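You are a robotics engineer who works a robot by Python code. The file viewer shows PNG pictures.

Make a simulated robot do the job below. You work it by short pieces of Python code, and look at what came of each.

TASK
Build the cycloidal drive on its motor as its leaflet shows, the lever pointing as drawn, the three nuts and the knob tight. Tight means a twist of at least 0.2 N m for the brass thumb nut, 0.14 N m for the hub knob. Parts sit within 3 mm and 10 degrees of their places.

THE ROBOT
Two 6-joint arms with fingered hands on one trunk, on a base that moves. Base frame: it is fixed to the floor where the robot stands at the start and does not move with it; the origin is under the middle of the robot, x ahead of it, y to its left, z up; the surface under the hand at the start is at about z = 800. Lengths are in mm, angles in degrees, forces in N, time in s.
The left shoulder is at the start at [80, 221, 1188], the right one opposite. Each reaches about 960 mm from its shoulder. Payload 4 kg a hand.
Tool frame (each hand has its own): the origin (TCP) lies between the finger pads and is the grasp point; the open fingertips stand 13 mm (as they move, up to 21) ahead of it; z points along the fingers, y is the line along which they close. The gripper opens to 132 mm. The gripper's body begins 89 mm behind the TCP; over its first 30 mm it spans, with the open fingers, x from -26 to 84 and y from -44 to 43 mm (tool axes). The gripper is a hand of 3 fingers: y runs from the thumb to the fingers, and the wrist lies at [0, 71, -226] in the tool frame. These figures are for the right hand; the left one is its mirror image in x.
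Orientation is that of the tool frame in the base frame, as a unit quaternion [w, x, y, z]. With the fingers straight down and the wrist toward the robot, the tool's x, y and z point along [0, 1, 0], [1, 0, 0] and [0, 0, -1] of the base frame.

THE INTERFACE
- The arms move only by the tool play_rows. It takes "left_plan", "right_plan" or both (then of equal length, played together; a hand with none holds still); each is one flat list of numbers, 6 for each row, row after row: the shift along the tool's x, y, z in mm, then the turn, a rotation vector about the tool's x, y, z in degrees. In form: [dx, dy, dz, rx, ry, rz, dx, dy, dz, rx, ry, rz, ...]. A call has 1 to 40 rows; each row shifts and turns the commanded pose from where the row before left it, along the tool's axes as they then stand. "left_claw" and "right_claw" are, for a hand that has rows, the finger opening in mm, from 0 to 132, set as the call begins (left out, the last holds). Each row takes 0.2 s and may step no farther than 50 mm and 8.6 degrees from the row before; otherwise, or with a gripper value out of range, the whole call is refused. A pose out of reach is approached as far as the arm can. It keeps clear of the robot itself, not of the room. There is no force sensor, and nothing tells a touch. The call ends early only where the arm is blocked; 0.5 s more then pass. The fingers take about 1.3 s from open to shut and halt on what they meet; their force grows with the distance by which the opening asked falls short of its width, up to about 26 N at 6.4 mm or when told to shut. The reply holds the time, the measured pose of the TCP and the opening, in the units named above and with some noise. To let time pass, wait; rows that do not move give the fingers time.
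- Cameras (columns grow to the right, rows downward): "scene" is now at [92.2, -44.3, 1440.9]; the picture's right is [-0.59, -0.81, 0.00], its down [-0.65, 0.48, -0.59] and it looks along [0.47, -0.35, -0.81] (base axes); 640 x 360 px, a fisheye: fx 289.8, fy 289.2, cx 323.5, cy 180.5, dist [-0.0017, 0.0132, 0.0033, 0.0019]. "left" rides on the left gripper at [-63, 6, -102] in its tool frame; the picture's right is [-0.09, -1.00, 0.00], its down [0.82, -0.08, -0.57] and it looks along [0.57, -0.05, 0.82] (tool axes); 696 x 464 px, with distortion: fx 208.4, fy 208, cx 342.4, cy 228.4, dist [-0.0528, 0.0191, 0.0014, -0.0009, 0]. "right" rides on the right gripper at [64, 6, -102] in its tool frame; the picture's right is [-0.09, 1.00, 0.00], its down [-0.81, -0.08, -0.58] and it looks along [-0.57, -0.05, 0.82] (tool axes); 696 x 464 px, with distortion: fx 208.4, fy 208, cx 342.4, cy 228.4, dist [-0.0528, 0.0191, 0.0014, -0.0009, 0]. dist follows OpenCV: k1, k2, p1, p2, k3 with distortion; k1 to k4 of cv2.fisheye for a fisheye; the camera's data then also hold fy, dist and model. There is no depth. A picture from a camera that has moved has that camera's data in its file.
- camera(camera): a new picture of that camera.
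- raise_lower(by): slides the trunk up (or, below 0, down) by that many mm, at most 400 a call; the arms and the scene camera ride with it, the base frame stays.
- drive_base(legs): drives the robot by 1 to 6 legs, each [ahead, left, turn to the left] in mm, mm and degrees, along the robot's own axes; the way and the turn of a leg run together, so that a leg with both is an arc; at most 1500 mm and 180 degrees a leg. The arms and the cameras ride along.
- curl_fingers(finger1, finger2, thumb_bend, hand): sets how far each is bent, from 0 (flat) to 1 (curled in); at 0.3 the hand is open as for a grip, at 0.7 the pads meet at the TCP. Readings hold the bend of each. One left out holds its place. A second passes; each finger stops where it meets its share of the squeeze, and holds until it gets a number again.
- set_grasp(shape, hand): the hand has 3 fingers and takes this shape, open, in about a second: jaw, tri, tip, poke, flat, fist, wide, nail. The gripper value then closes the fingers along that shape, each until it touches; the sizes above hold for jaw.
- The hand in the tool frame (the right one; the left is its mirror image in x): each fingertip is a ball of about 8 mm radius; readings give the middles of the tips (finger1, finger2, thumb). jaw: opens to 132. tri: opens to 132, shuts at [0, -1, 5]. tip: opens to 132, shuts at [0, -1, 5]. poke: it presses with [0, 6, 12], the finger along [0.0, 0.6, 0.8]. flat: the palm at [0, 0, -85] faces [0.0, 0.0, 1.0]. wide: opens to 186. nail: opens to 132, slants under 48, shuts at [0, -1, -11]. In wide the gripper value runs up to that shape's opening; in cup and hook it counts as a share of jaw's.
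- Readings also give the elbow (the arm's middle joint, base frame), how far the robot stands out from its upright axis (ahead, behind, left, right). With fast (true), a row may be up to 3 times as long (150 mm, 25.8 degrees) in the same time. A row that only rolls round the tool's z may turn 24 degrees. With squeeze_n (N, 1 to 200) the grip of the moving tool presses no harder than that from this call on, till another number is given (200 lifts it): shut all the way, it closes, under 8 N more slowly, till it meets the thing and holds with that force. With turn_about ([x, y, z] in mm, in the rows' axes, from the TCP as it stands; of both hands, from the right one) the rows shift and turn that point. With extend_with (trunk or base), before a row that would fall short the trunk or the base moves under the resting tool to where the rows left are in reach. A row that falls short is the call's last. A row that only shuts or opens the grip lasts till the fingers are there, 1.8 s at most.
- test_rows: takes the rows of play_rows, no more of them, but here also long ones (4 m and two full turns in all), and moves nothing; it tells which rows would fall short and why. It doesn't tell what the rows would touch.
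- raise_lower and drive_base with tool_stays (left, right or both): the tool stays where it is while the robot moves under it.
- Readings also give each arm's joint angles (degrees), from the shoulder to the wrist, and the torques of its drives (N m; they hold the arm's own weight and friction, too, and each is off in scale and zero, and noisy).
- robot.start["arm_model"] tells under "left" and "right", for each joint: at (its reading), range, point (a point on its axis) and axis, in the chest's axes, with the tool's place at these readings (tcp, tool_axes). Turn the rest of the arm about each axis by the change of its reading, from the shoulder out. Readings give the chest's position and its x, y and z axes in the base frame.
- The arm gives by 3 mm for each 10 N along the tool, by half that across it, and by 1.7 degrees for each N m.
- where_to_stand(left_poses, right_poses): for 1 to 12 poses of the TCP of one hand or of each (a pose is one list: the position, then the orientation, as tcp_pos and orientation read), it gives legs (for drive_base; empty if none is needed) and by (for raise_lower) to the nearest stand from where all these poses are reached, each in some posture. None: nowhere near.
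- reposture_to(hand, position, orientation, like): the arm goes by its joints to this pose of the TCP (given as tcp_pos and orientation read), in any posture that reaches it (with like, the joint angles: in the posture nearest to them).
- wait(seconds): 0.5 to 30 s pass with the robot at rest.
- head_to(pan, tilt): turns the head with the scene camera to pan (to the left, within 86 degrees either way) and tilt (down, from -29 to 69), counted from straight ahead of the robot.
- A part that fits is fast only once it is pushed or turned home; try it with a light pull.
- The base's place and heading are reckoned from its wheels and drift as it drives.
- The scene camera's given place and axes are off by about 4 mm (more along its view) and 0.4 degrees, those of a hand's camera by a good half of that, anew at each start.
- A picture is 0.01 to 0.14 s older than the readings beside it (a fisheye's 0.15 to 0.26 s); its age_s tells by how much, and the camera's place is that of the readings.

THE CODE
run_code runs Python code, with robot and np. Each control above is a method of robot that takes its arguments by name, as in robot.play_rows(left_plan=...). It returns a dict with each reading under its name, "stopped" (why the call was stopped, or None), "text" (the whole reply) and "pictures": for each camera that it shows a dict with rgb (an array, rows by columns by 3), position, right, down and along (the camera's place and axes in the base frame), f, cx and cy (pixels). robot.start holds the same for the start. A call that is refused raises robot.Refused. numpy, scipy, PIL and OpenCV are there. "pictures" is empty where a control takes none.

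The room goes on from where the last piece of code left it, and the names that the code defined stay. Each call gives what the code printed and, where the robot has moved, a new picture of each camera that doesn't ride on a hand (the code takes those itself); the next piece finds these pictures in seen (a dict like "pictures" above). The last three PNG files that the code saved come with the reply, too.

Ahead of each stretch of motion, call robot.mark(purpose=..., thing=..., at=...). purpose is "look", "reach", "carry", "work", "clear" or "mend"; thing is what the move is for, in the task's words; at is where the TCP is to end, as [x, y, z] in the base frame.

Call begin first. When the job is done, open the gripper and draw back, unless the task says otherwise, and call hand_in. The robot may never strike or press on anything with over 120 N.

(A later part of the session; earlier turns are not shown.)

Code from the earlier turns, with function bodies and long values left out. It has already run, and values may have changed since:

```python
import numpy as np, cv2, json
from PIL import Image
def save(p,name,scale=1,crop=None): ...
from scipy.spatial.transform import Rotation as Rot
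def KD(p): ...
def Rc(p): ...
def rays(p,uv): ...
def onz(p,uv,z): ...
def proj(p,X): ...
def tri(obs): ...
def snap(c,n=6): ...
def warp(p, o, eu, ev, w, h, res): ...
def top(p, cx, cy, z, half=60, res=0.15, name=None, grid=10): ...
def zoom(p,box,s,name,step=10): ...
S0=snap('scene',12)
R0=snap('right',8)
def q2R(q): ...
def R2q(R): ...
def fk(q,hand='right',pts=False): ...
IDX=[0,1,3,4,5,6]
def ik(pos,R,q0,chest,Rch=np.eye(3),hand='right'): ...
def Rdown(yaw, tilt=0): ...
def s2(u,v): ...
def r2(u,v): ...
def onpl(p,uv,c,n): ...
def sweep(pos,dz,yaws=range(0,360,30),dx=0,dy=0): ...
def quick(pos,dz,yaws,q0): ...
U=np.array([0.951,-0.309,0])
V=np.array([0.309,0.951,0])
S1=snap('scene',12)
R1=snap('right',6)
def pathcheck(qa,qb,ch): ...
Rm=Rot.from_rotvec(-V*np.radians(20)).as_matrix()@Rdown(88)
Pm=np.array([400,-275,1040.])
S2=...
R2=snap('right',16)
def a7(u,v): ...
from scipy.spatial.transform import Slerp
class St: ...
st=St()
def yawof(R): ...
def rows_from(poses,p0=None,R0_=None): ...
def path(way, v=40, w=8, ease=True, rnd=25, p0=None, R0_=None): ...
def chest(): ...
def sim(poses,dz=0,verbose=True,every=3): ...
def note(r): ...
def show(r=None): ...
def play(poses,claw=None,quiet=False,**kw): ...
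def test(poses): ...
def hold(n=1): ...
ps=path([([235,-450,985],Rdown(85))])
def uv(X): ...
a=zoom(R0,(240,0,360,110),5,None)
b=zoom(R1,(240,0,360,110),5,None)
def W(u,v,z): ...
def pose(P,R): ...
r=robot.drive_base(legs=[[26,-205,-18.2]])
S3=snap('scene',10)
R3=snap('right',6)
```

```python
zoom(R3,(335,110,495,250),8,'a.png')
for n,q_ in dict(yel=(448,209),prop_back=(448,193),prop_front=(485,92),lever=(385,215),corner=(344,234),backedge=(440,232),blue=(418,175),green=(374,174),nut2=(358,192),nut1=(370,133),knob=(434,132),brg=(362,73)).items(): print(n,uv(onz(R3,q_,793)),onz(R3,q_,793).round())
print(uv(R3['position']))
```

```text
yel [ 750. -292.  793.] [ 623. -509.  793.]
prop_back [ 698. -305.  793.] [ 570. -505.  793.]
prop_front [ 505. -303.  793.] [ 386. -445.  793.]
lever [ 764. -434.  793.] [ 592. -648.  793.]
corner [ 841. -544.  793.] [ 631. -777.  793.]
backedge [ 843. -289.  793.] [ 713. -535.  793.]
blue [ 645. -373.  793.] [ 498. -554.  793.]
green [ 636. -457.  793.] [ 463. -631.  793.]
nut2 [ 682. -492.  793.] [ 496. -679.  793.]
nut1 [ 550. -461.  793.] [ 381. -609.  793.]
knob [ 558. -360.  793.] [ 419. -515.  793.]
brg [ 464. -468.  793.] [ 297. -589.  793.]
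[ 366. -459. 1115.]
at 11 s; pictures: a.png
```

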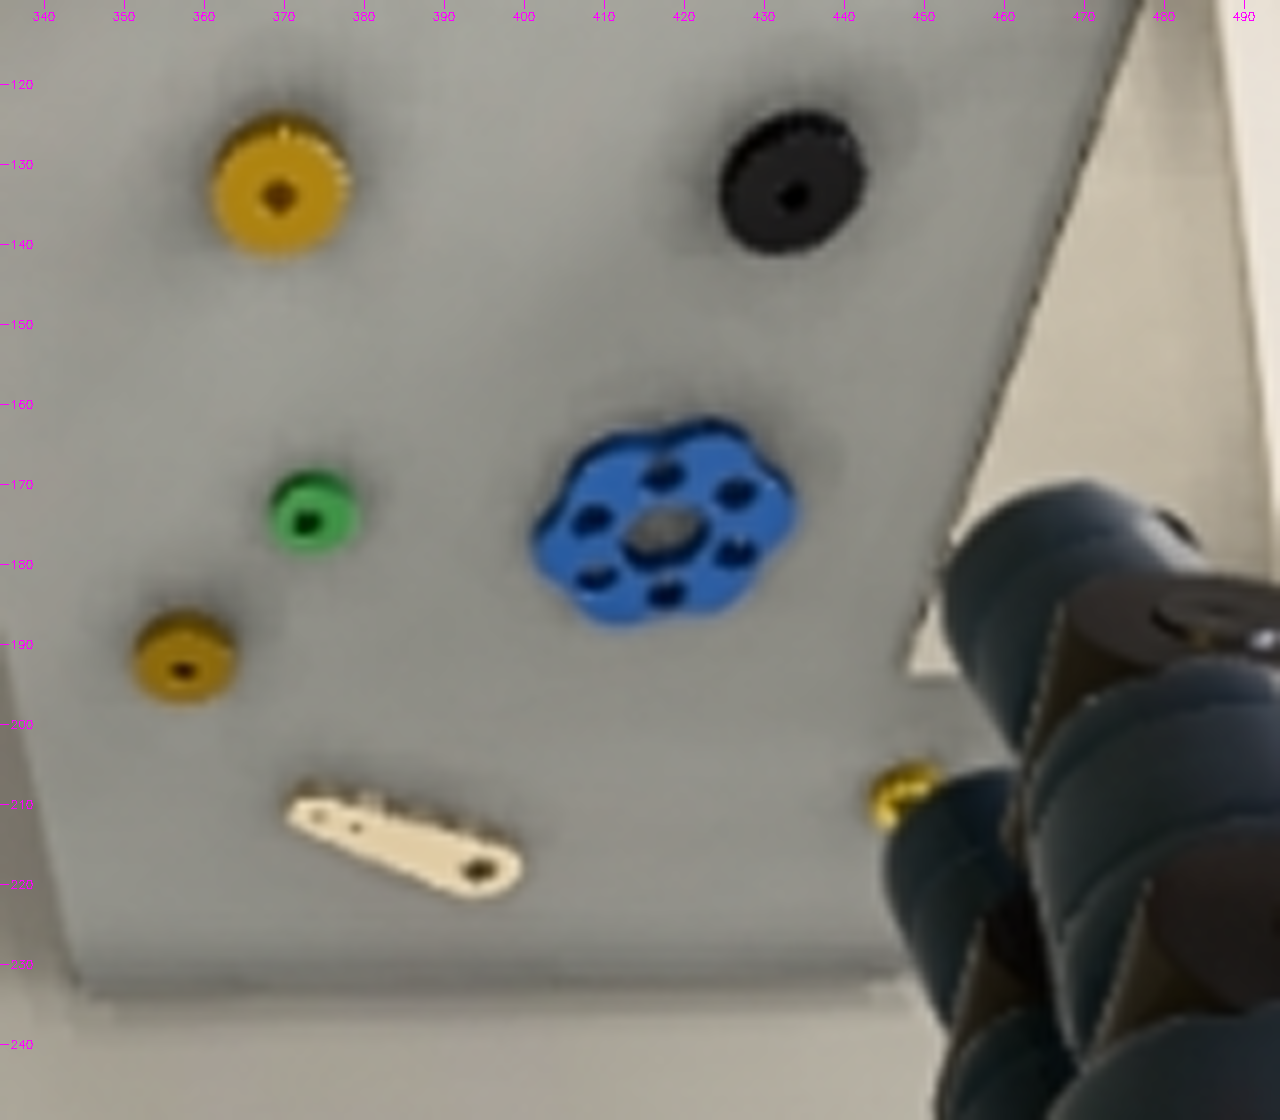

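```python
def chR(): 
    u_,s_,vt=np.linalg.svd(np.array(st.r['chest axes']).T); return u_@vt
def sim(poses,dz=0,verbose=True,every=3,q0=None,dxy=(0,0,0)):
    q=st.q.copy() if q0 is None else np.array(q0,float); worst=0; qs=[]
    for i,(P,Q) in enumerate(poses):
        qn,e=ik(P,Q,q,chest()+[0,0,dz]+np.array(dxy),chR()); jump=np.abs(qn-q).max(); q=qn; worst=max(worst,e); qs.append(q)
        if verbose and (i%every==0 or i==len(poses)-1 or e>1 or jump>20): print(i,uv(P),round(yawof(Q)),q[IDX].round(),'err',round(e,1),'jump',round(jump))
    return worst,qs
def fkw(q,dz=0):
    T,Rt,P=fk(q,pts=True); C=chR(); c=chest()+[0,0,dz]; return C@T+c,C@Rt,P@C.T+c
st.p=np.array(r['right_tcp_pos']); st.R=q2R(r['right_orientation'])
Pe=W(700,-430,960); Re=Rdown(208)
qe,e=ik(Pe,Re,[5,20,0,80,35,-65,120],chest(),chR()); print(qe,e)
q0,e=ik(st.p,st.R,st.q,chest(),chR()); print(q0,st.q)
def jpath(q0,qe,n,lag=1.6):
    out=[]
    for s in np.linspace(0,1,n+1)[1:]:
        sw=s*s*(3-2*s)*.5+s*.5; sa=sw**lag
        q=q0+(qe-q0)*np.array([sa,sa,0,sa,sw,sw,sw]); out.append(q)
    return out
qs=jpath(q0,qe,22); ps=[fkw(q)[:2] for q in qs]
rows=rows_from(ps)
for q,(P,Q),rw in zip(qs,ps,rows):
    print(q[IDX].round(),uv(P),'thumb',uv(P+Q@[0,-84,13]),'fing',uv(P+Q@[0,84,13]),'tilt',round(np.degrees(np.arccos(-Q[2,2]))),'step',np.linalg.norm(rw[:3]).round(),np.linalg.norm(rw[3:]).round(1))
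```

```text
[  6.64  21.84   0.    79.81  31.59 -76.89 126.96] 3.302171079836865e-13
[ -8.83 -15.58   0.   133.99 130.01 103.04  89.17] [ -9.2 -15.9   0.  134.1 129.9 103.2  89.7]
[ -9. -15. 134. 127.  98.  90.] [ 475. -486. 1051.] thumb [ 477. -571. 1052.] fing [ 484. -405. 1027.] tilt 25 step 23.0 5.4
[ -9. -15. 133. 124.  93.  91.] [ 496. -496. 1066.] thumb [ 500. -581. 1072.] fing [ 504. -417. 1036.] tilt 31 step 28.0 6.5
[ -8. -15. 133. 121.  86.  93.] [ 520. -506. 1084.] thumb [ 527. -589. 1098.] fing [ 528. -429. 1049.] tilt 38 step 32.0 7.4
[ -8. -14. 132. 117.  79.  94.] [ 546. -513. 1107.] thumb [ 555. -594. 1129.] fing [ 553. -439. 1065.] tilt 45 step 35.0 8.2
[ -8. -13. 131. 112.  71.  96.] [ 572. -516. 1132.] thumb [ 584. -594. 1163.] fing [ 579. -446. 1084.] tilt 52 step 37.0 8.8
[ -7. -12. 129. 108.  62.  98.] [ 599. -514. 1158.] thumb [ 613. -586. 1199.] fing [ 605. -449. 1103.] tilt 59 step 37.0 9.3
[ -7. -11. 127. 103.  53. 100.] [ 625. -505. 1182.] thumb [ 642. -571. 1233.] fing [ 630. -447. 1121.] tilt 65 step 37.0 9.6
[ -6.  -9. 125.  97.  43. 102.] [ 650. -490. 1203.] thumb [ 671. -547. 1263.] fing [ 653. -440. 1135.] tilt 71 step 36.0 9.9
[ -5.  -7. 122.  92.  33. 104.] [ 674. -469. 1218.] thumb [ 699. -515. 1285.] fing [ 675. -428. 1143.] tilt 74 step 35.0 10.1
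[ -5.  -5. 119.  86.  23. 106.] [ 697. -445. 1223.] thumb [ 725. -479. 1296.] fing [ 694. -414. 1144.] tilt 76 step 34.0 10.2
[ -4.  -3. 116.  81.  13. 108.] [ 718. -419. 1219.] thumb [ 751. -439. 1295.] fing [ 710. -399. 1137.] tilt 76 step 34.0 10.3
[ -3.  -1. 113.  75.   3. 110.] [ 736. -394. 1205.] thumb [ 774. -401. 1281.] fing [ 723. -386. 1121.] tilt 73 step 34.0 10.3
[ -2.   2. 109.  70.  -7. 112.] [ 751. -373. 1181.] thumb [ 794. -366. 1254.] fing [ 732. -377. 1098.] tilt 68 step 35.0 10.3
[ -1.   4. 106.  64. -17. 114.] [ 761. -359. 1151.] thumb [ 809. -339. 1218.] fing [ 736. -374. 1071.] tilt 62 step 35.0 10.3
[  0.   7. 102.  59. -27. 116.] [ 766. -351. 1116.] thumb [ 819. -320. 1176.] fing [ 734. -377. 1042.] tilt 54 step 36.0 10.2
[  1.   9.  98.  54. -36. 118.] [ 766. -351. 1081.] thumb [ 822. -311. 1130.] fing [ 728. -386. 1014.] tilt 46 step 35.0 10.0
[  2.  12.  95.  49. -45. 120.] [ 761. -358. 1048.] thumb [ 820. -310. 1086.] fing [ 717. -401.  989.] tilt 37 step 34.0 9.7
[  3.  14.  91.  45. -53. 122.] [ 752. -370. 1019.] thumb [ 813. -316. 1045.] fing [ 703. -419.  970.] tilt 29 step 32.0 9.3
[  4.  16.  88.  41. -60. 123.] [ 740. -384.  996.] thumb [ 801. -327. 1011.] fing [ 687. -438.  957.] tilt 20 step 30.0 8.7
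[  5.  18.  85.  37. -67. 125.] [ 726. -400.  979.] thumb [ 787. -341.  983.] fing [ 671. -458.  949.] tilt 13 step 27.0 7.9
[  6.  20.  82.  34. -72. 126.] [ 712. -416.  967.] thumb [ 772. -356.  962.] fing [ 655. -475.  947.] tilt 6 step 24.0 6.9
code18:25: RuntimeWarning: invalid value encountered in arccos
  print(q[IDX].round(),uv(P),'thumb',uv(P+Q@[0,-84,13]),'fing',uv(P+Q@[0,84,13]),'tilt',round(np.degrees(np.arccos(-Q[2,2]))),'step',np.linalg.norm(rw[:3]).round(),np.linalg.norm(rw[3:]).round(1))
Traceback (most recent call last):
  File "code18", line 25, in <module>
    print(q[IDX].round(),uv(P),'thumb',uv(P+Q@[0,-84,13]),'fing',uv(P+Q@[0,84,13]),'tilt',round(np.degrees(np.arccos(-Q[2,2]))),'step',np.linalg.norm(rw[:3]).round(),np.linalg.norm(rw[3:]).round(1))
                                                                                          ~~~~~^^^^^^^^^^^^^^^^^^^^^^^^^^^^^^^^
ValueError: cannot convert float NaN to integer
at 11 s; pictures: none, as the robot has not moved
```

```python
def tiltof(Q): return np.degrees(np.arccos(np.clip(-Q[2,2],-1,1)))
Pe=W(695,-435,940); Re=Rdown(208)
qe,e=ik(Pe,Re,[5,20,0,80,35,-65,120],chest(),chR()); print(qe,e)
def jpath(q0,qe,n):
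    out=[]
    for s in np.linspace(0,1,n+1)[1:]:
        sw=s*s*(3-2*s)*.25+s*.75
        out.append(q0+(qe-q0)*np.array([sw**1.5,sw**2.0,0,1-(1-sw)**1.25,sw,sw,sw]))
    return out
qs=jpath(q0,qe,25); ps=[fkw(q)[:2] for q in qs]
rows=rows_from(ps)
for q,(P,Q),rw in zip(qs,ps,rows):
    print(q[IDX].round(),uv(P),'thumb',uv(P+Q@[0,-84,13]),'fing',uv(P+Q@[0,84,13]),'tilt',round(tiltof(Q)),'step',np.linalg.norm(rw[:3]).round(),np.linalg.norm(rw[3:]).round(1))
print(test(ps))
```

```text
[  7.26  20.89   0.    77.89  32.21 -74.78 124.87] 3.79435496284826e-13
[ -9. -16. 132. 127.  97.  90.] [ 475. -489. 1039.] thumb [ 478. -574. 1041.] fing [ 483. -408. 1013.] tilt 24 step 21.0 5.3
[ -9. -15. 130. 124.  92.  91.] [ 494. -500. 1040.] thumb [ 499. -584. 1049.] fing [ 500. -421. 1008.] tilt 29 step 22.0 5.7
[ -8. -15. 127. 120.  85.  93.] [ 514. -509. 1042.] thumb [ 523. -592. 1058.] fing [ 518. -433. 1004.] tilt 33 step 22.0 6.1
[ -8. -15. 125. 117.  79.  94.] [ 535. -516. 1045.] thumb [ 547. -597. 1068.] fing [ 537. -443. 1002.] tilt 38 step 22.0 6.4
[ -8. -14. 122. 113.  72.  95.] [ 556. -520. 1049.] thumb [ 573. -597. 1080.] fing [ 555. -451. 1000.] tilt 43 step 22.0 6.7
[ -7. -14. 119. 109.  65.  97.] [ 579. -519. 1054.] thumb [ 600. -593. 1091.] fing [ 574. -455.  999.] tilt 47 step 22.0 7.0
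[ -7. -13. 117. 105.  57.  98.] [ 601. -515. 1058.] thumb [ 627. -583. 1102.] fing [ 593. -456.  997.] tilt 51 step 23.0 7.2
[ -6. -12. 114. 101.  50. 100.] [ 622. -506. 1060.] thumb [ 654. -567. 1110.] fing [ 611. -453.  995.] tilt 54 step 24.0 7.5
[ -6. -11. 111.  96.  42. 101.] [ 643. -494. 1061.] thumb [ 680. -547. 1116.] fing [ 627. -447.  992.] tilt 57 step 24.0 7.6
[ -5. -10. 108.  92.  34. 103.] [ 663. -478. 1059.] thumb [ 705. -523. 1118.] fing [ 642. -439.  986.] tilt 58 step 25.0 7.8
[ -4.  -9. 106.  88.  26. 105.] [ 681. -460. 1054.] thumb [ 728. -495. 1115.] fing [ 655. -428.  979.] tilt 59 step 26.0 7.9
[ -4.  -7. 103.  83.  18. 106.] [ 696. -440. 1046.] thumb [ 747. -465. 1109.] fing [ 666. -417.  970.] tilt 58 step 26.0 8.0
[ -3.  -6. 100.  79.  10. 108.] [ 708. -421. 1035.] thumb [ 764. -436. 1097.] fing [ 674. -407.  958.] tilt 57 step 26.0 8.0
[ -2.  -4.  98.  75.   2. 109.] [ 718. -403. 1022.] thumb [ 777. -407. 1082.] fing [ 679. -397.  946.] tilt 54 step 25.0 8.0
[ -1.  -2.  95.  70.  -6. 111.] [ 724. -387. 1006.] thumb [ 787. -381. 1064.] fing [ 682. -391.  933.] tilt 51 step 23.0 7.9
[ -0.   0.  93.  66. -14. 113.] [ 728. -374.  990.] thumb [ 793. -358. 1043.] fing [ 682. -387.  920.] tilt 47 step 21.0 7.8
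[  1.   2.  90.  62. -21. 114.] [ 729. -366.  974.] thumb [ 795. -341. 1021.] fing [ 680. -387.  908.] tilt 43 step 18.0 7.6
[  1.   5.  88.  57. -29. 116.] [ 728. -362.  959.] thumb [ 795. -328. 1000.] fing [ 676. -391.  898.] tilt 38 step 16.0 7.4
[  2.   7.  86.  53. -36. 117.] [ 725. -362.  946.] thumb [ 792. -321.  979.] fing [ 671. -398.  891.] tilt 32 step 13.0 7.2
[  3.   9.  84.  49. -43. 119.] [ 721. -367.  936.] thumb [ 787. -320.  961.] fing [ 666. -410.  887.] tilt 27 step 12.0 6.9
[  4.  12.  83.  46. -50. 120.] [ 716. -376.  929.] thumb [ 781. -324.  946.] fing [ 659. -424.  887.] tilt 21 step 12.0 6.6
[  5.  14.  81.  42. -57. 121.] [ 710. -388.  926.] thumb [ 774. -332.  935.] fing [ 653. -440.  892.] tilt 15 step 13.0 6.2
[  6.  16.  80.  39. -63. 123.] [ 705. -402.  926.] thumb [ 767. -344.  928.] fing [ 647. -458.  900.] tilt 10 step 15.0 5.9
[  7.  19.  79.  35. -69. 124.] [ 699. -418.  931.] thumb [ 760. -358.  925.] fing [ 641. -477.  911.] tilt 5 step 17.0 5.4
[  7.  21.  78.  32. -75. 125.] [ 695. -435.  940.] thumb [ 753. -375.  927.] fing [ 637. -495.  927.] tilt 0 step 20.0 4.9
every row is in reach
right fingertips at the last pose, as now bent (base frame): [[468.0, -672.0, 935.0], [456.0, -651.0, 935.0], [594.0, -591.0, 936.0]]
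at 11 s; pictures: scene
```

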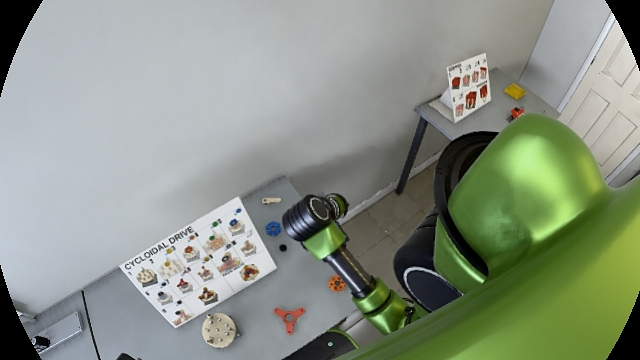

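```python
robot.mark(purpose='reach',thing='yellow cam',at=Pe.tolist())
ps[-1]=(Pe,Re)
play(ps,claw=50)
R4=snap('right',8); save(R4,'a.png',2)
```

```text
t 16.9 stop None tcp [ 527.1 -627.4  938.8] d [ 0.6  1.  -1.2] drot [-0.2   0.12 -0.26] yaw 207.7 w 49.9 q [7.2, 20.4, 0.0, 78.7, 32.0, -74.8, 125.1] tau [0.31, 15.88, 0.36, 6.12, 0.38, 0.12, 0.01] chest [-4.8, -208.5, 1488.2]
at 17 s; pictures: scene, a.png
```

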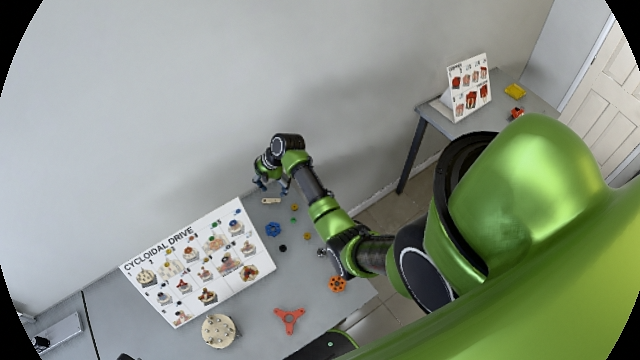

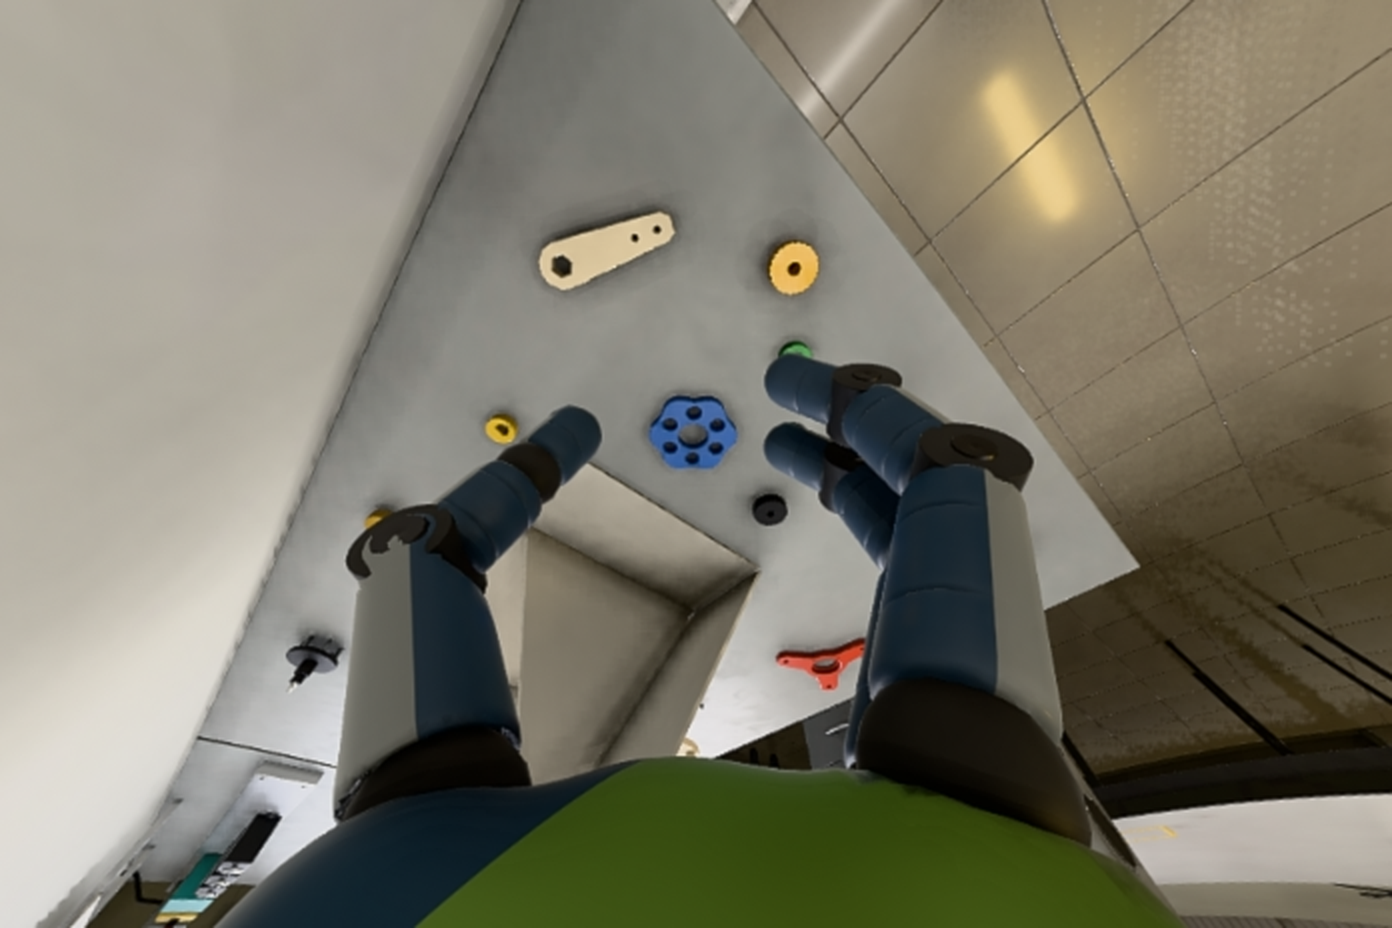

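```python
zoom(R4,(90,190,390,400),4.5,'a.png')
zoom(R4,(130,300,190,360),14,'b.png',step=5)
def a8(u,v): return (335+u/8-.5,110+v/8-.5)
def h(u,v): return (u/2-.5,v/2-.5)
for n,a,b in [('leverhex',a8(479,870),h(562,266)),('leverhole',a8(318,817),h(657,229)),('nut2',a8(183,669),h(794,268)),('blue_h',a8(665,594),h(669,425)),('knob',a8(793,195),h(771,513)),('yel',a8(905,800),h(501,430)),('corner_front',h(971,184),h(759,572))]:
    X,e=tri([(R3,a),(R4,b)]); print(n,uv(X),X.round(1),e)
for z in (790,800):
  print(z,[uv(onz(R4,h(*q_),z)) for q_ in [(378,519),(316,645),(501,430),(520,5),(400,262),(300,500),(200,735),(590,463),(1138,568),(720,2)]])
print(uv(R4['position']))
```

```text
leverhex [ 758. -412.  809.] [ 593.9 -626.   808.6] [array([0.5, 0.1]), array([ 0.7, -0.8])]
leverhole [ 731. -458.  809.] [ 553.9 -661.2  808.5] [array([0.6, 0.1]), array([ 0.9, -1. ])]
nut2 [ 666. -490.  812.] [ 482.1 -672.   812.1] [array([ 0.7, -0. ]), array([ 1.1, -1. ])]
blue_h [ 654. -373.  808.] [ 507.  -557.2  808. ] [array([0.8, 0.3]), array([ 0.8, -0.8])]
knob [ 550. -365.  812.] [ 410.2 -517.1  812. ] [array([0.6, 0.2]), array([ 0.5, -0.5])]
yel [ 736. -298.  807.] [ 608.4 -510.8  807. ] [array([0.6, 0.4]), array([ 0.8, -0.8])]
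corner_front [ 500. -307.  804.] [ 380.7 -446.8  803.6] [array([1.1, 0.3]), array([ 0.6, -0.6])]
790 [array([ 778., -133.,  790.]), array([771., 116., 790.]), array([ 737., -282.,  790.]), array([ 829., -484.,  790.]), array([ 833., -348.,  790.]), array([ 835., -112.,  790.]), array([838., 478., 790.]), array([ 672., -299.,  790.]), array([ 211., -532.,  790.]), array([ 765., -541.,  790.])]
800 [array([ 776., -147.,  800.]), array([769.,  92., 800.]), array([ 737., -290.,  800.]), array([ 826., -484.,  800.]), array([ 829., -353.,  800.]), array([ 831., -127.,  800.]), array([834., 440., 800.]), array([ 675., -307.,  800.]), array([ 231., -530.,  800.]), array([ 764., -538.,  800.])]
[ 736. -483. 1043.]
at 17 s; pictures: a.png, b.png
```

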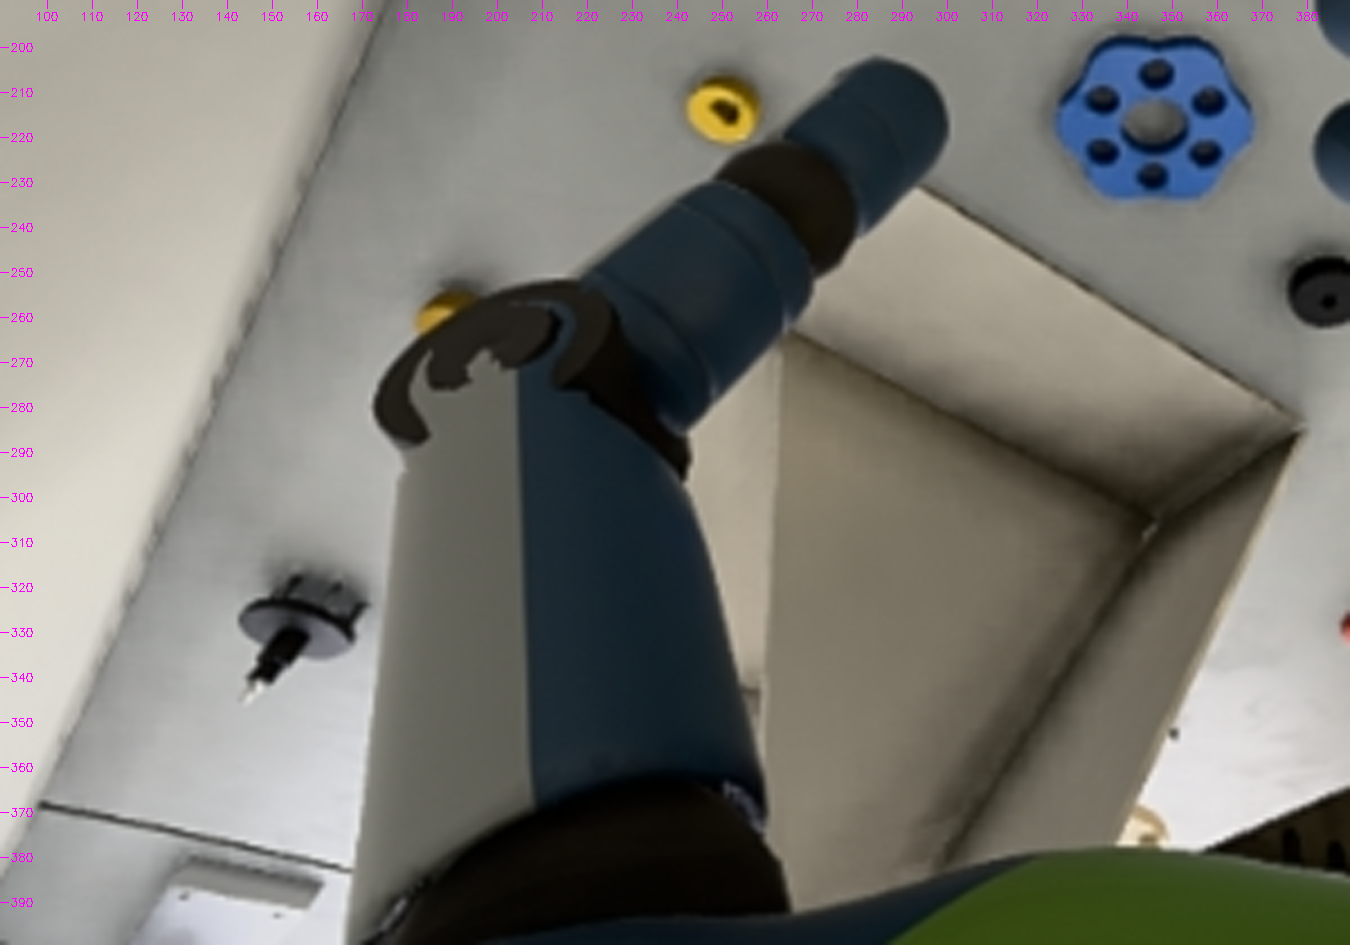

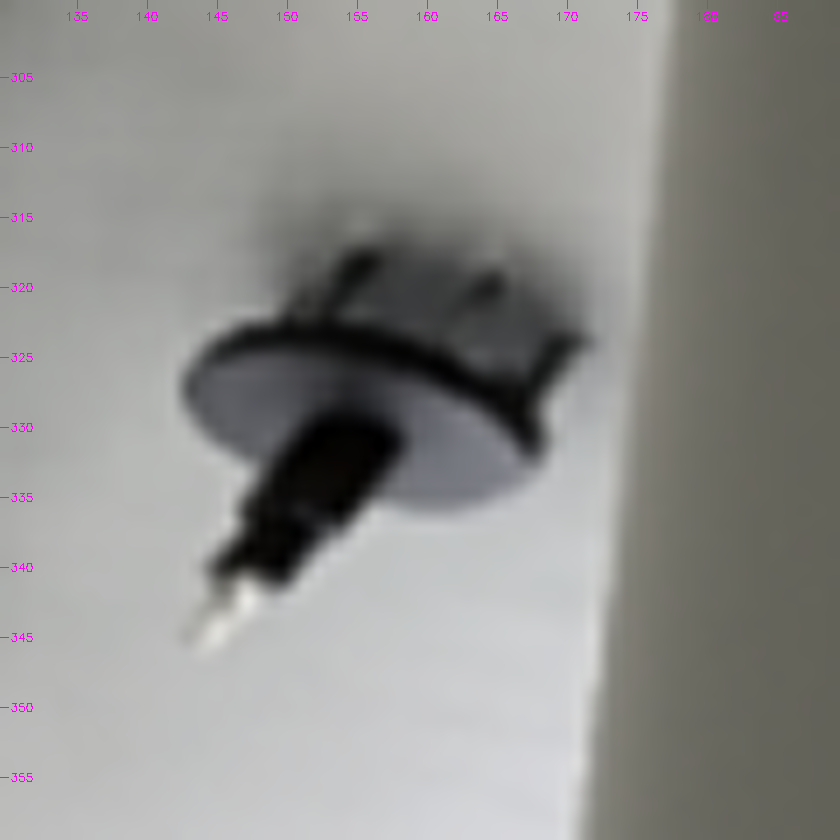

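```python
print(st.r['right_fingertips'],st.r['right_bend'])
for P_,lg in ((R3,st.log[0]),(R4,st.log[1])):
    Rt=q2R(lg['right_orientation']); print(Rt.T@(P_['position']-np.array(lg['right_tcp_pos'])),np.round(Rt.T@Rc(P_),4).tolist())
R4=snap('right',20)
yel=onz(R4,h(501,430),808); bl=onz(R4,h(693,433),808); lv=onz(R4,h(606,250),808.5); n2=onz(R4,h(794,268),812)
a=top(R4,yel[0],yel[1],808,half=20,res=0.08,grid=5); b=top(R4,n2[0],n2[1],812,half=20,res=0.08,grid=5)
c_=top(R4,bl[0],bl[1],808,half=40,res=0.16); d=top(R4,lv[0],lv[1],808.5,half=40,res=0.16)
Image.fromarray(np.vstack([np.hstack([a,b]),np.hstack([c_,d])])).save('a.png')
print('rib',uv(onz(R4,(345,306),803)),uv(onz(R4,(263,263),803)))
```

```text
[[11.3, 32.8, 5.6], [-12.7, 32.4, 4.7], [-0.4, -34.4, 3.0]] [0.55, 0.55, 0.55]
[  62.78    5.35 -101.63] [[-0.0953, -0.8142, -0.5727], [0.9954, -0.0782, -0.0545], [-0.0004, -0.5753, 0.8179]]
[  63.76    7.56 -103.74] [[-0.0916, -0.8152, -0.5719], [0.9958, -0.0737, -0.0544], [0.0022, -0.5745, 0.8185]]
rib [ 505. -222.  803.] [ 680. -222.  803.]
at 17 s; pictures: a.png
```

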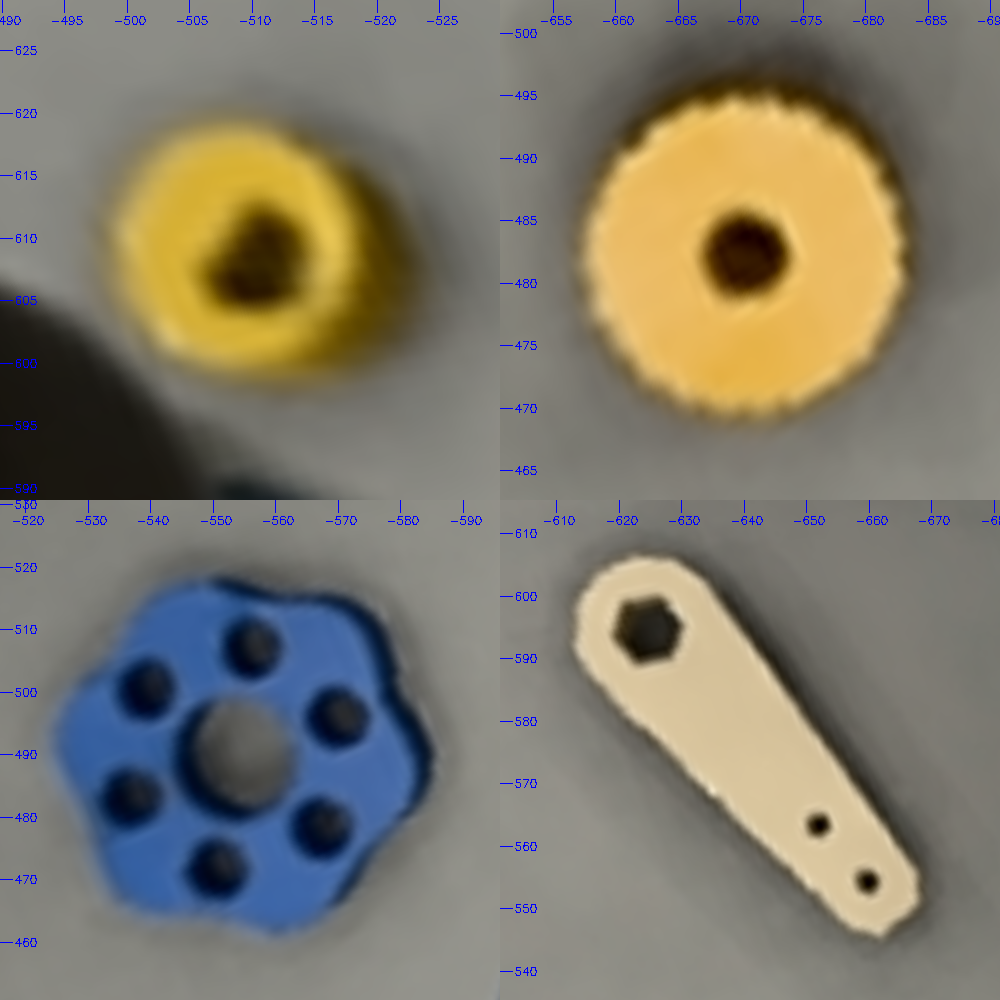

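```python
S4=snap('scene',12)
a=zoom(S4,(215,115,385,300),7,None); Image.fromarray(a).save('a.png')
print('wall floor line',[uv(onz(R3,h(*q_),0)) for q_ in [(630,210),(420,231),(250,253)]])
print('baseboard top, z100',[uv(onz(R3,h(*q_),100)) for q_ in [(630,232),(420,251),(250,272)]])
X,e=tri([(S2,(260+485/5-.5,130+111/5-.5)),(S3,(239,196))]); print('top right',uv(X),e)
T,Rt,P=fkw(st.q); print('wrist',uv(P[5]),proj(S4,P[5]),'flange',uv(P[6]),proj(S4,P[6]),'cam',proj(S4,R4['position']), 'dist',np.linalg.norm(P[5]-S4['position']))
```

```text
wall floor line [array([ 818., -741.,    0.]), array([  796., -1339.,     0.]), array([  789., -1914.,     0.])]
baseboard top, z100 [array([ 828., -729.,  100.]), array([  806., -1296.,   100.]), array([  800., -1843.,   100.])]
top right [ 660. -308. 1043.] [array([-0., -0.]), array([0., 0.])]
wrist [ 644. -484. 1167.] [288.32 143.9 ] flange [ 676. -451. 1113.] [275.02 155.08] cam [277.08 153.7 ] dist 794.6495998156901
at 17 s; pictures: a.png
```

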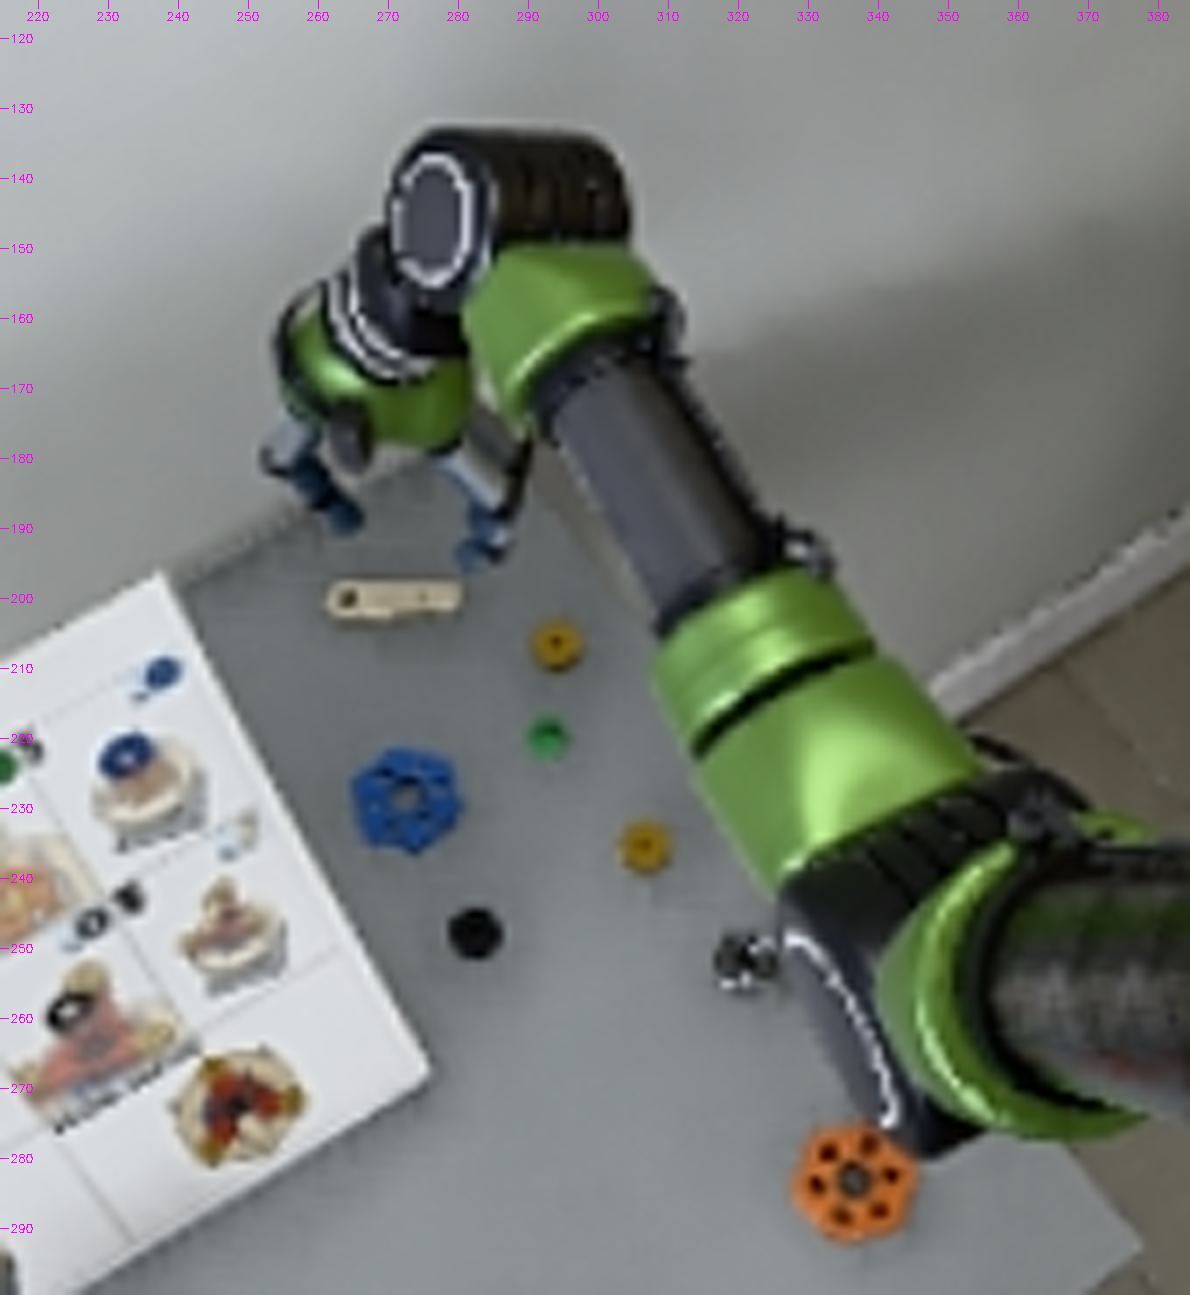

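```python
for n,p in dict(S0=S0,S1=S1,S2=S2,S3=S3,S4=S4).items(): print(n,p['position'],np.round(p['along'],4).tolist(),np.round(p['right'],4).tolist())
for n,p in dict(R0=R0,R1=R1,R2=R2,R3=R3,R4=R4).items(): print(n,p['position'],np.round(p['along'],4).tolist(),np.round(p['right'],4).tolist())
print(st.r['pictures'].keys(), seen.keys(), seen['scene']['position'])
print('cam in commanded tool frame',st.R.T@(R4['position']-st.p), 'R2', Rm.T@(R2['position']-Pm))
p=robot.camera(camera='right'); print(p['taken'], p['pictures']['right']['position'])
import os; print(os.listdir('.')[:30])
```

```text
S0 [  92.2  -44.3 1440.9] [0.475, -0.346, -0.8091] [-0.5883, -0.8087, 0.0005]
S1 [  92.7  -44.6 1741.2] [0.475, -0.346, -0.8091] [-0.5883, -0.8087, 0.0005]
S2 [  91.2  -43.4 1741.2] [0.4757, -0.3466, -0.8085] [-0.5883, -0.8087, 0.0005]
S3 [  65.8 -279.3 1741.2] [0.3459, -0.4754, -0.8089] [-0.8092, -0.5876, -0.0006]
S4 [  67.9 -277.5 1741.1] [0.3451, -0.476, -0.8089] [-0.809, -0.5879, 0.0009]
R0 [ 241.  -278.3 1356.6] [-0.0551, -0.5737, -0.8172] [0.9958, -0.0923, -0.0024]
R1 [ 241.1 -279.7 1655.3] [-0.0575, -0.5736, -0.8171] [0.9957, -0.0923, -0.0053]
R2 [ 307.3 -257.3 1114.7] [0.8032, -0.152, -0.576] [0.1411, 0.9879, -0.0639]
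R3 [ 205.9 -549.8 1114.7] [0.716, -0.3937, -0.5764] [0.4407, 0.8953, -0.064]
R4 [ 550.3 -687.  1042.7] [-0.2197, 0.5287, -0.8199] [-0.9239, -0.3824, 0.001]
dict_keys([]) dict_keys(['scene']) [  67.9 -277.5 1741.1]
cam in commanded tool frame [  62.86    6.5  -102.7 ] R2 [  63.28    5.86 -102.22]
 [ 550.3 -687.  1042.7]
['now.json', '.link', '.new', 'a.png', '.mark', 'c.png', 'scene.png', '.shown', 'printed.txt', 'left.png', 'pics', 'b.png', 'right.png']
at 17 s; pictures: none, as the robot has not moved
```

```python
Y0=onz(R4,h(500,430),808); Y0=np.array([609.5,-508.5,808]); print(uv(Y0))
ps=path([(Y0+[0,0,82],Rdown(224))],v=28)
w,_=sim(ps); print(test(ps))
robot.mark(purpose='reach',thing='yellow cam',at=[609.5,-508.5,814])
play(ps,claw=28)
R5=snap('right',12); save(R5,'a.png',2); print(st.r['right_fingertips'])
S5=snap('scene',8); zoom(S5,(195,130,345,260),7,'b.png')
```

```text
[ 737. -295.  808.]
0 [ 698. -423.  936.] 209 [  6.  21.  77.  33. -74. 124.] err 0.0 jump 2
3 [ 719. -353.  911.] 217 [ -1.  26.  65.  34. -69. 119.] err 0.0 jump 4
6 [ 737. -295.  890.] 224 [ -6.  32.  51.  36. -63. 113.] err 0.0 jump 3
every row is in reach
right fingertips at the last pose, as now bent (base frame): [[595.0, -538.0, 885.0], [578.0, -521.0, 885.0], [635.0, -483.0, 886.0]]
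t 18.9 stop None tcp [ 611.4 -507.3  889.6] d [ 1.9  1.2 -0.4] drot [-0.17  0.19 -0.01] yaw 224.0 w 26.7 q [-6.5, 32.2, 0.0, 51.5, 36.0, -63.5, 113.9] tau [0.79, 18.79, 0.49, 6.42, 0.49, 0.23, -0.05] chest [-5.0, -207.5, 1488.5]
[[11.8, 21.9, 5.9], [-12.5, 22.3, 4.8], [-0.3, -23.3, 3.5]]
at 19 s; pictures: scene, a.png, b.png
```

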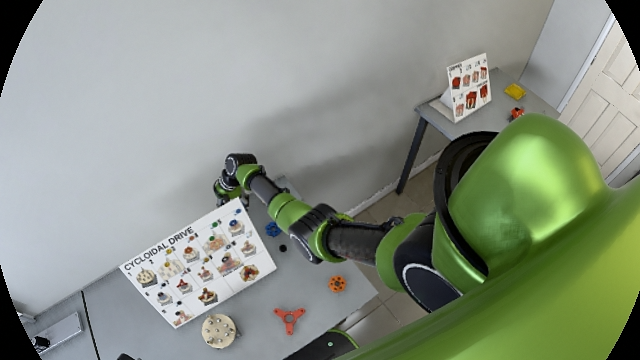

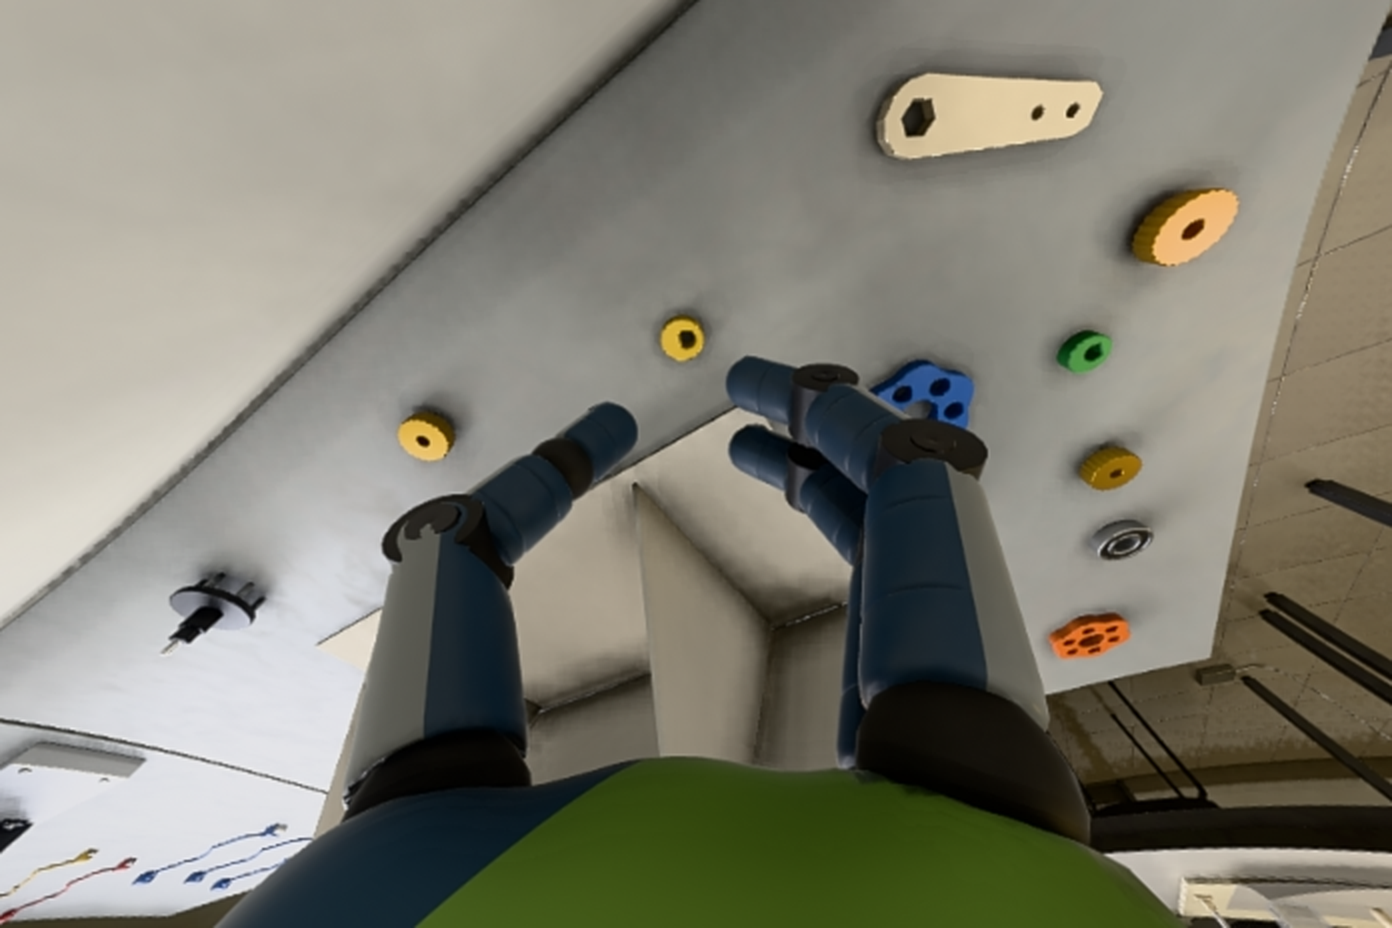

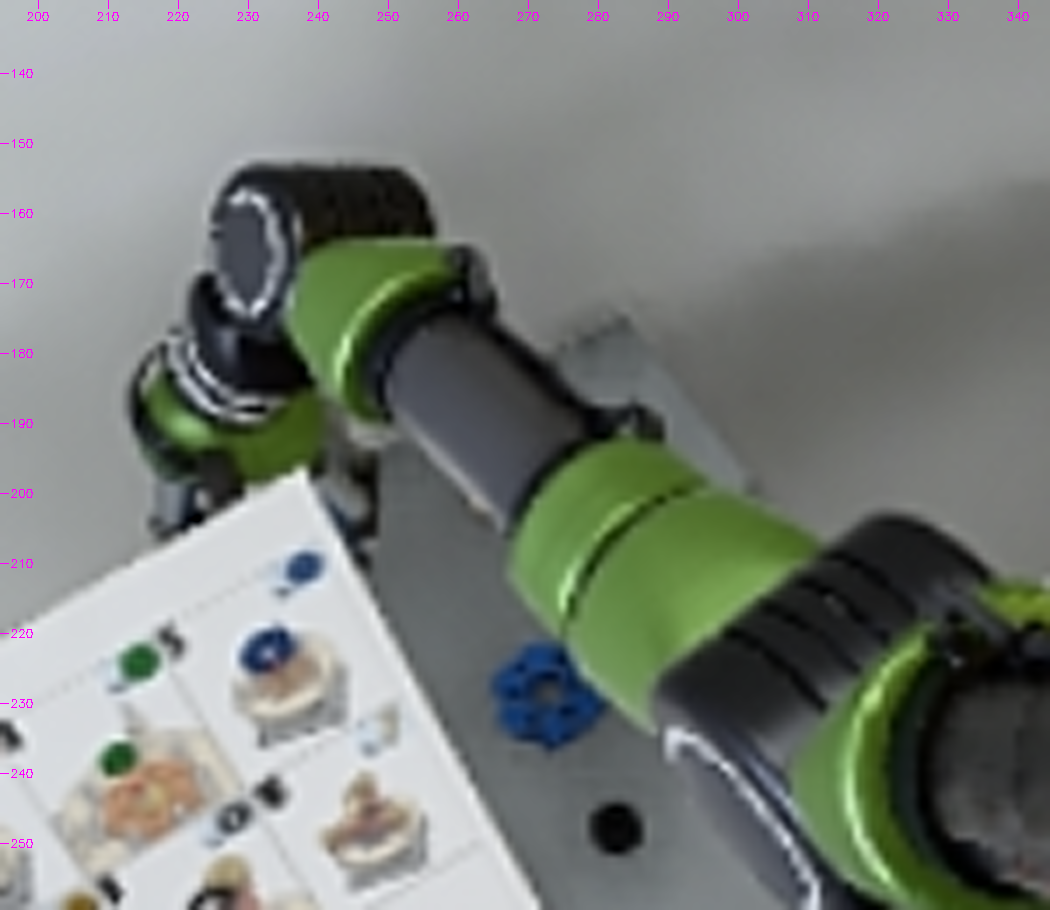

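```python
from scipy import ndimage as ndi
def rect(p,c,half,res):
    n=int(round(2*half/res)); g=(np.arange(n)-(n-1)/2)*res
    GX,GY=np.meshgrid(-g,-g,indexing='ij')  # rows: -x, cols: -y
    X=np.stack([c[0]+GX,c[1]+GY,np.full_like(GX,c[2])],-1)
    m=proj(p,X.reshape(-1,3)).reshape(n,n,2).astype(np.float32)
    return cv2.remap(p['rgb'].astype(np.float32),m[...,0],m[...,1],cv2.INTER_CUBIC),X
def lin(im): return (np.clip(im,0,255)/255.)**2.2
def blob(p,c,r,dark=True,it=3,ring=1.5):
    c=np.array(c,float)
    for k in range(it):
        im,X=rect(p,c,r*ring*1.2+1,0.1); g=im.mean(-1); d=np.linalg.norm(X[...,:2]-c[:2],axis=-1)
        a=np.percentile(g[d<r*.9],25 if dark else 75); b=np.median(g[(d>r*ring*.85)&(d<r*ring)])
        m=((g<(a+b)/2) if dark else (g>(a+b)/2))&(d<r*ring)
        lb,n=ndi.label(m)
        if n==0: return None
        i=np.argmax(ndi.sum(d<r,lb,range(1,n+1)))+1; m=ndi.binary_fill_holes(lb==i)
        c=X[m].mean(0)
    return proj(p,c),c,np.sqrt(m.sum()*.01/np.pi)
F={'hex':([593.9,-625,808.5],5.2),'lh1':([554,-660,808.5],1.7),'lh2':([563.2,-652,808.5],1.7),'nut2':([482.3,-670.5,812],3.4),'yh':([608.3,-510.3,808],4),
   'nut1':([373,-606,812],3.4),'gh':([456,-630,808],4),'b0':([507,-556.3,808],4.7),'b1':([496,-570,808],4.7),'b2':([478.5,-567.5,808],4.7),'b5':([500.5,-539.5,808],4.7),'b3':([471.5,-550.7,808],4.7),'b4':([483,-537,808],4.7),'knob':([410.2,-516,812],2.6)}
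vis={'R3':['hex','lh1','nut2','nut1','gh','b0','b1','b2','b3','b4','b5','knob'],'R4':['hex','lh1','lh2','nut2','yh','b0','b1','b2','b3','b4','b5','knob'],'R5':['hex','lh1','lh2','nut2','yh','nut1','gh','b0','b1']}
PIC={'R3':R3,'R4':R4,'R5':R5}; OBS=[]
tiles=[]
for v,ns in vis.items():
    for n in ns:
        b=blob(PIC[v],F[n][0],F[n][1],it=5); print(v,n,b[1].round(2),round(b[2],2)); OBS.append((v,n,b[0]))
```

```text
R3 hex [ 593.54 -626.79  808.5 ] 4.77
R3 lh1 [ 553.26 -662.27  808.5 ] 1.72
R3 nut2 [ 482.52 -673.43  812.  ] 2.99
R3 nut1 [ 371.7  -606.71  812.  ] 3.2
R3 gh [ 452.77 -629.79  808.  ] 3.42
R3 b0 [ 506.49 -558.1   808.  ] 4.27
R3 b1 [ 495.31 -572.21  808.  ] 4.1
R3 b2 [ 476.98 -569.61  808.  ] 4.41
R3 b3 [ 470.67 -552.27  808.  ] 4.37
R3 b4 [ 481.67 -538.36  808.  ] 4.37
R3 b5 [ 499.7  -541.24  808.  ] 4.44
R3 knob [ 410.19 -517.62  812.  ] 2.57
R4 hex [ 594.5  -624.55  808.5 ] 5.26
R4 lh1 [ 554.25 -659.76  808.5 ] 1.64
R4 lh2 [ 563.31 -651.9   808.5 ] 1.64
R4 nut2 [ 482.21 -670.36  812.  ] 3.35
R4 yh [ 607.92 -510.5   808.  ] 3.95
R4 b0 [ 506.91 -555.86  808.  ] 4.77
R4 b1 [ 495.78 -569.73  808.  ] 4.89
R4 b2 [ 478.05 -567.09  808.  ] 4.78
R4 b3 [ 471.46 -550.4   808.  ] 4.69
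R4 b4 [ 482.79 -536.59  808.  ] 4.7
R4 b5 [ 500.3  -539.19  808.  ] 4.66
R4 knob [ 410.06 -514.88  812.  ] 2.53
R5 hex [ 596.72 -622.32  808.5 ] 5.38
R5 lh1 [ 552.63 -659.88  808.5 ] 1.51
R5 lh2 [ 565.58 -649.37  808.5 ] 1.81
R5 nut2 [ 484.31 -668.84  812.  ] 3.34
R5 yh [ 609.52 -509.44  808.  ] 4.05
R5 nut1 [ 374.68 -602.69  812.  ] 2.99
R5 gh [ 456.54 -625.43  808.  ] 4.0
R5 b0 [ 509.55 -554.41  808.  ] 4.77
R5 b1 [ 498.49 -568.45  808.  ] 4.87
at 19 s; pictures: none, as the robot has not moved
```

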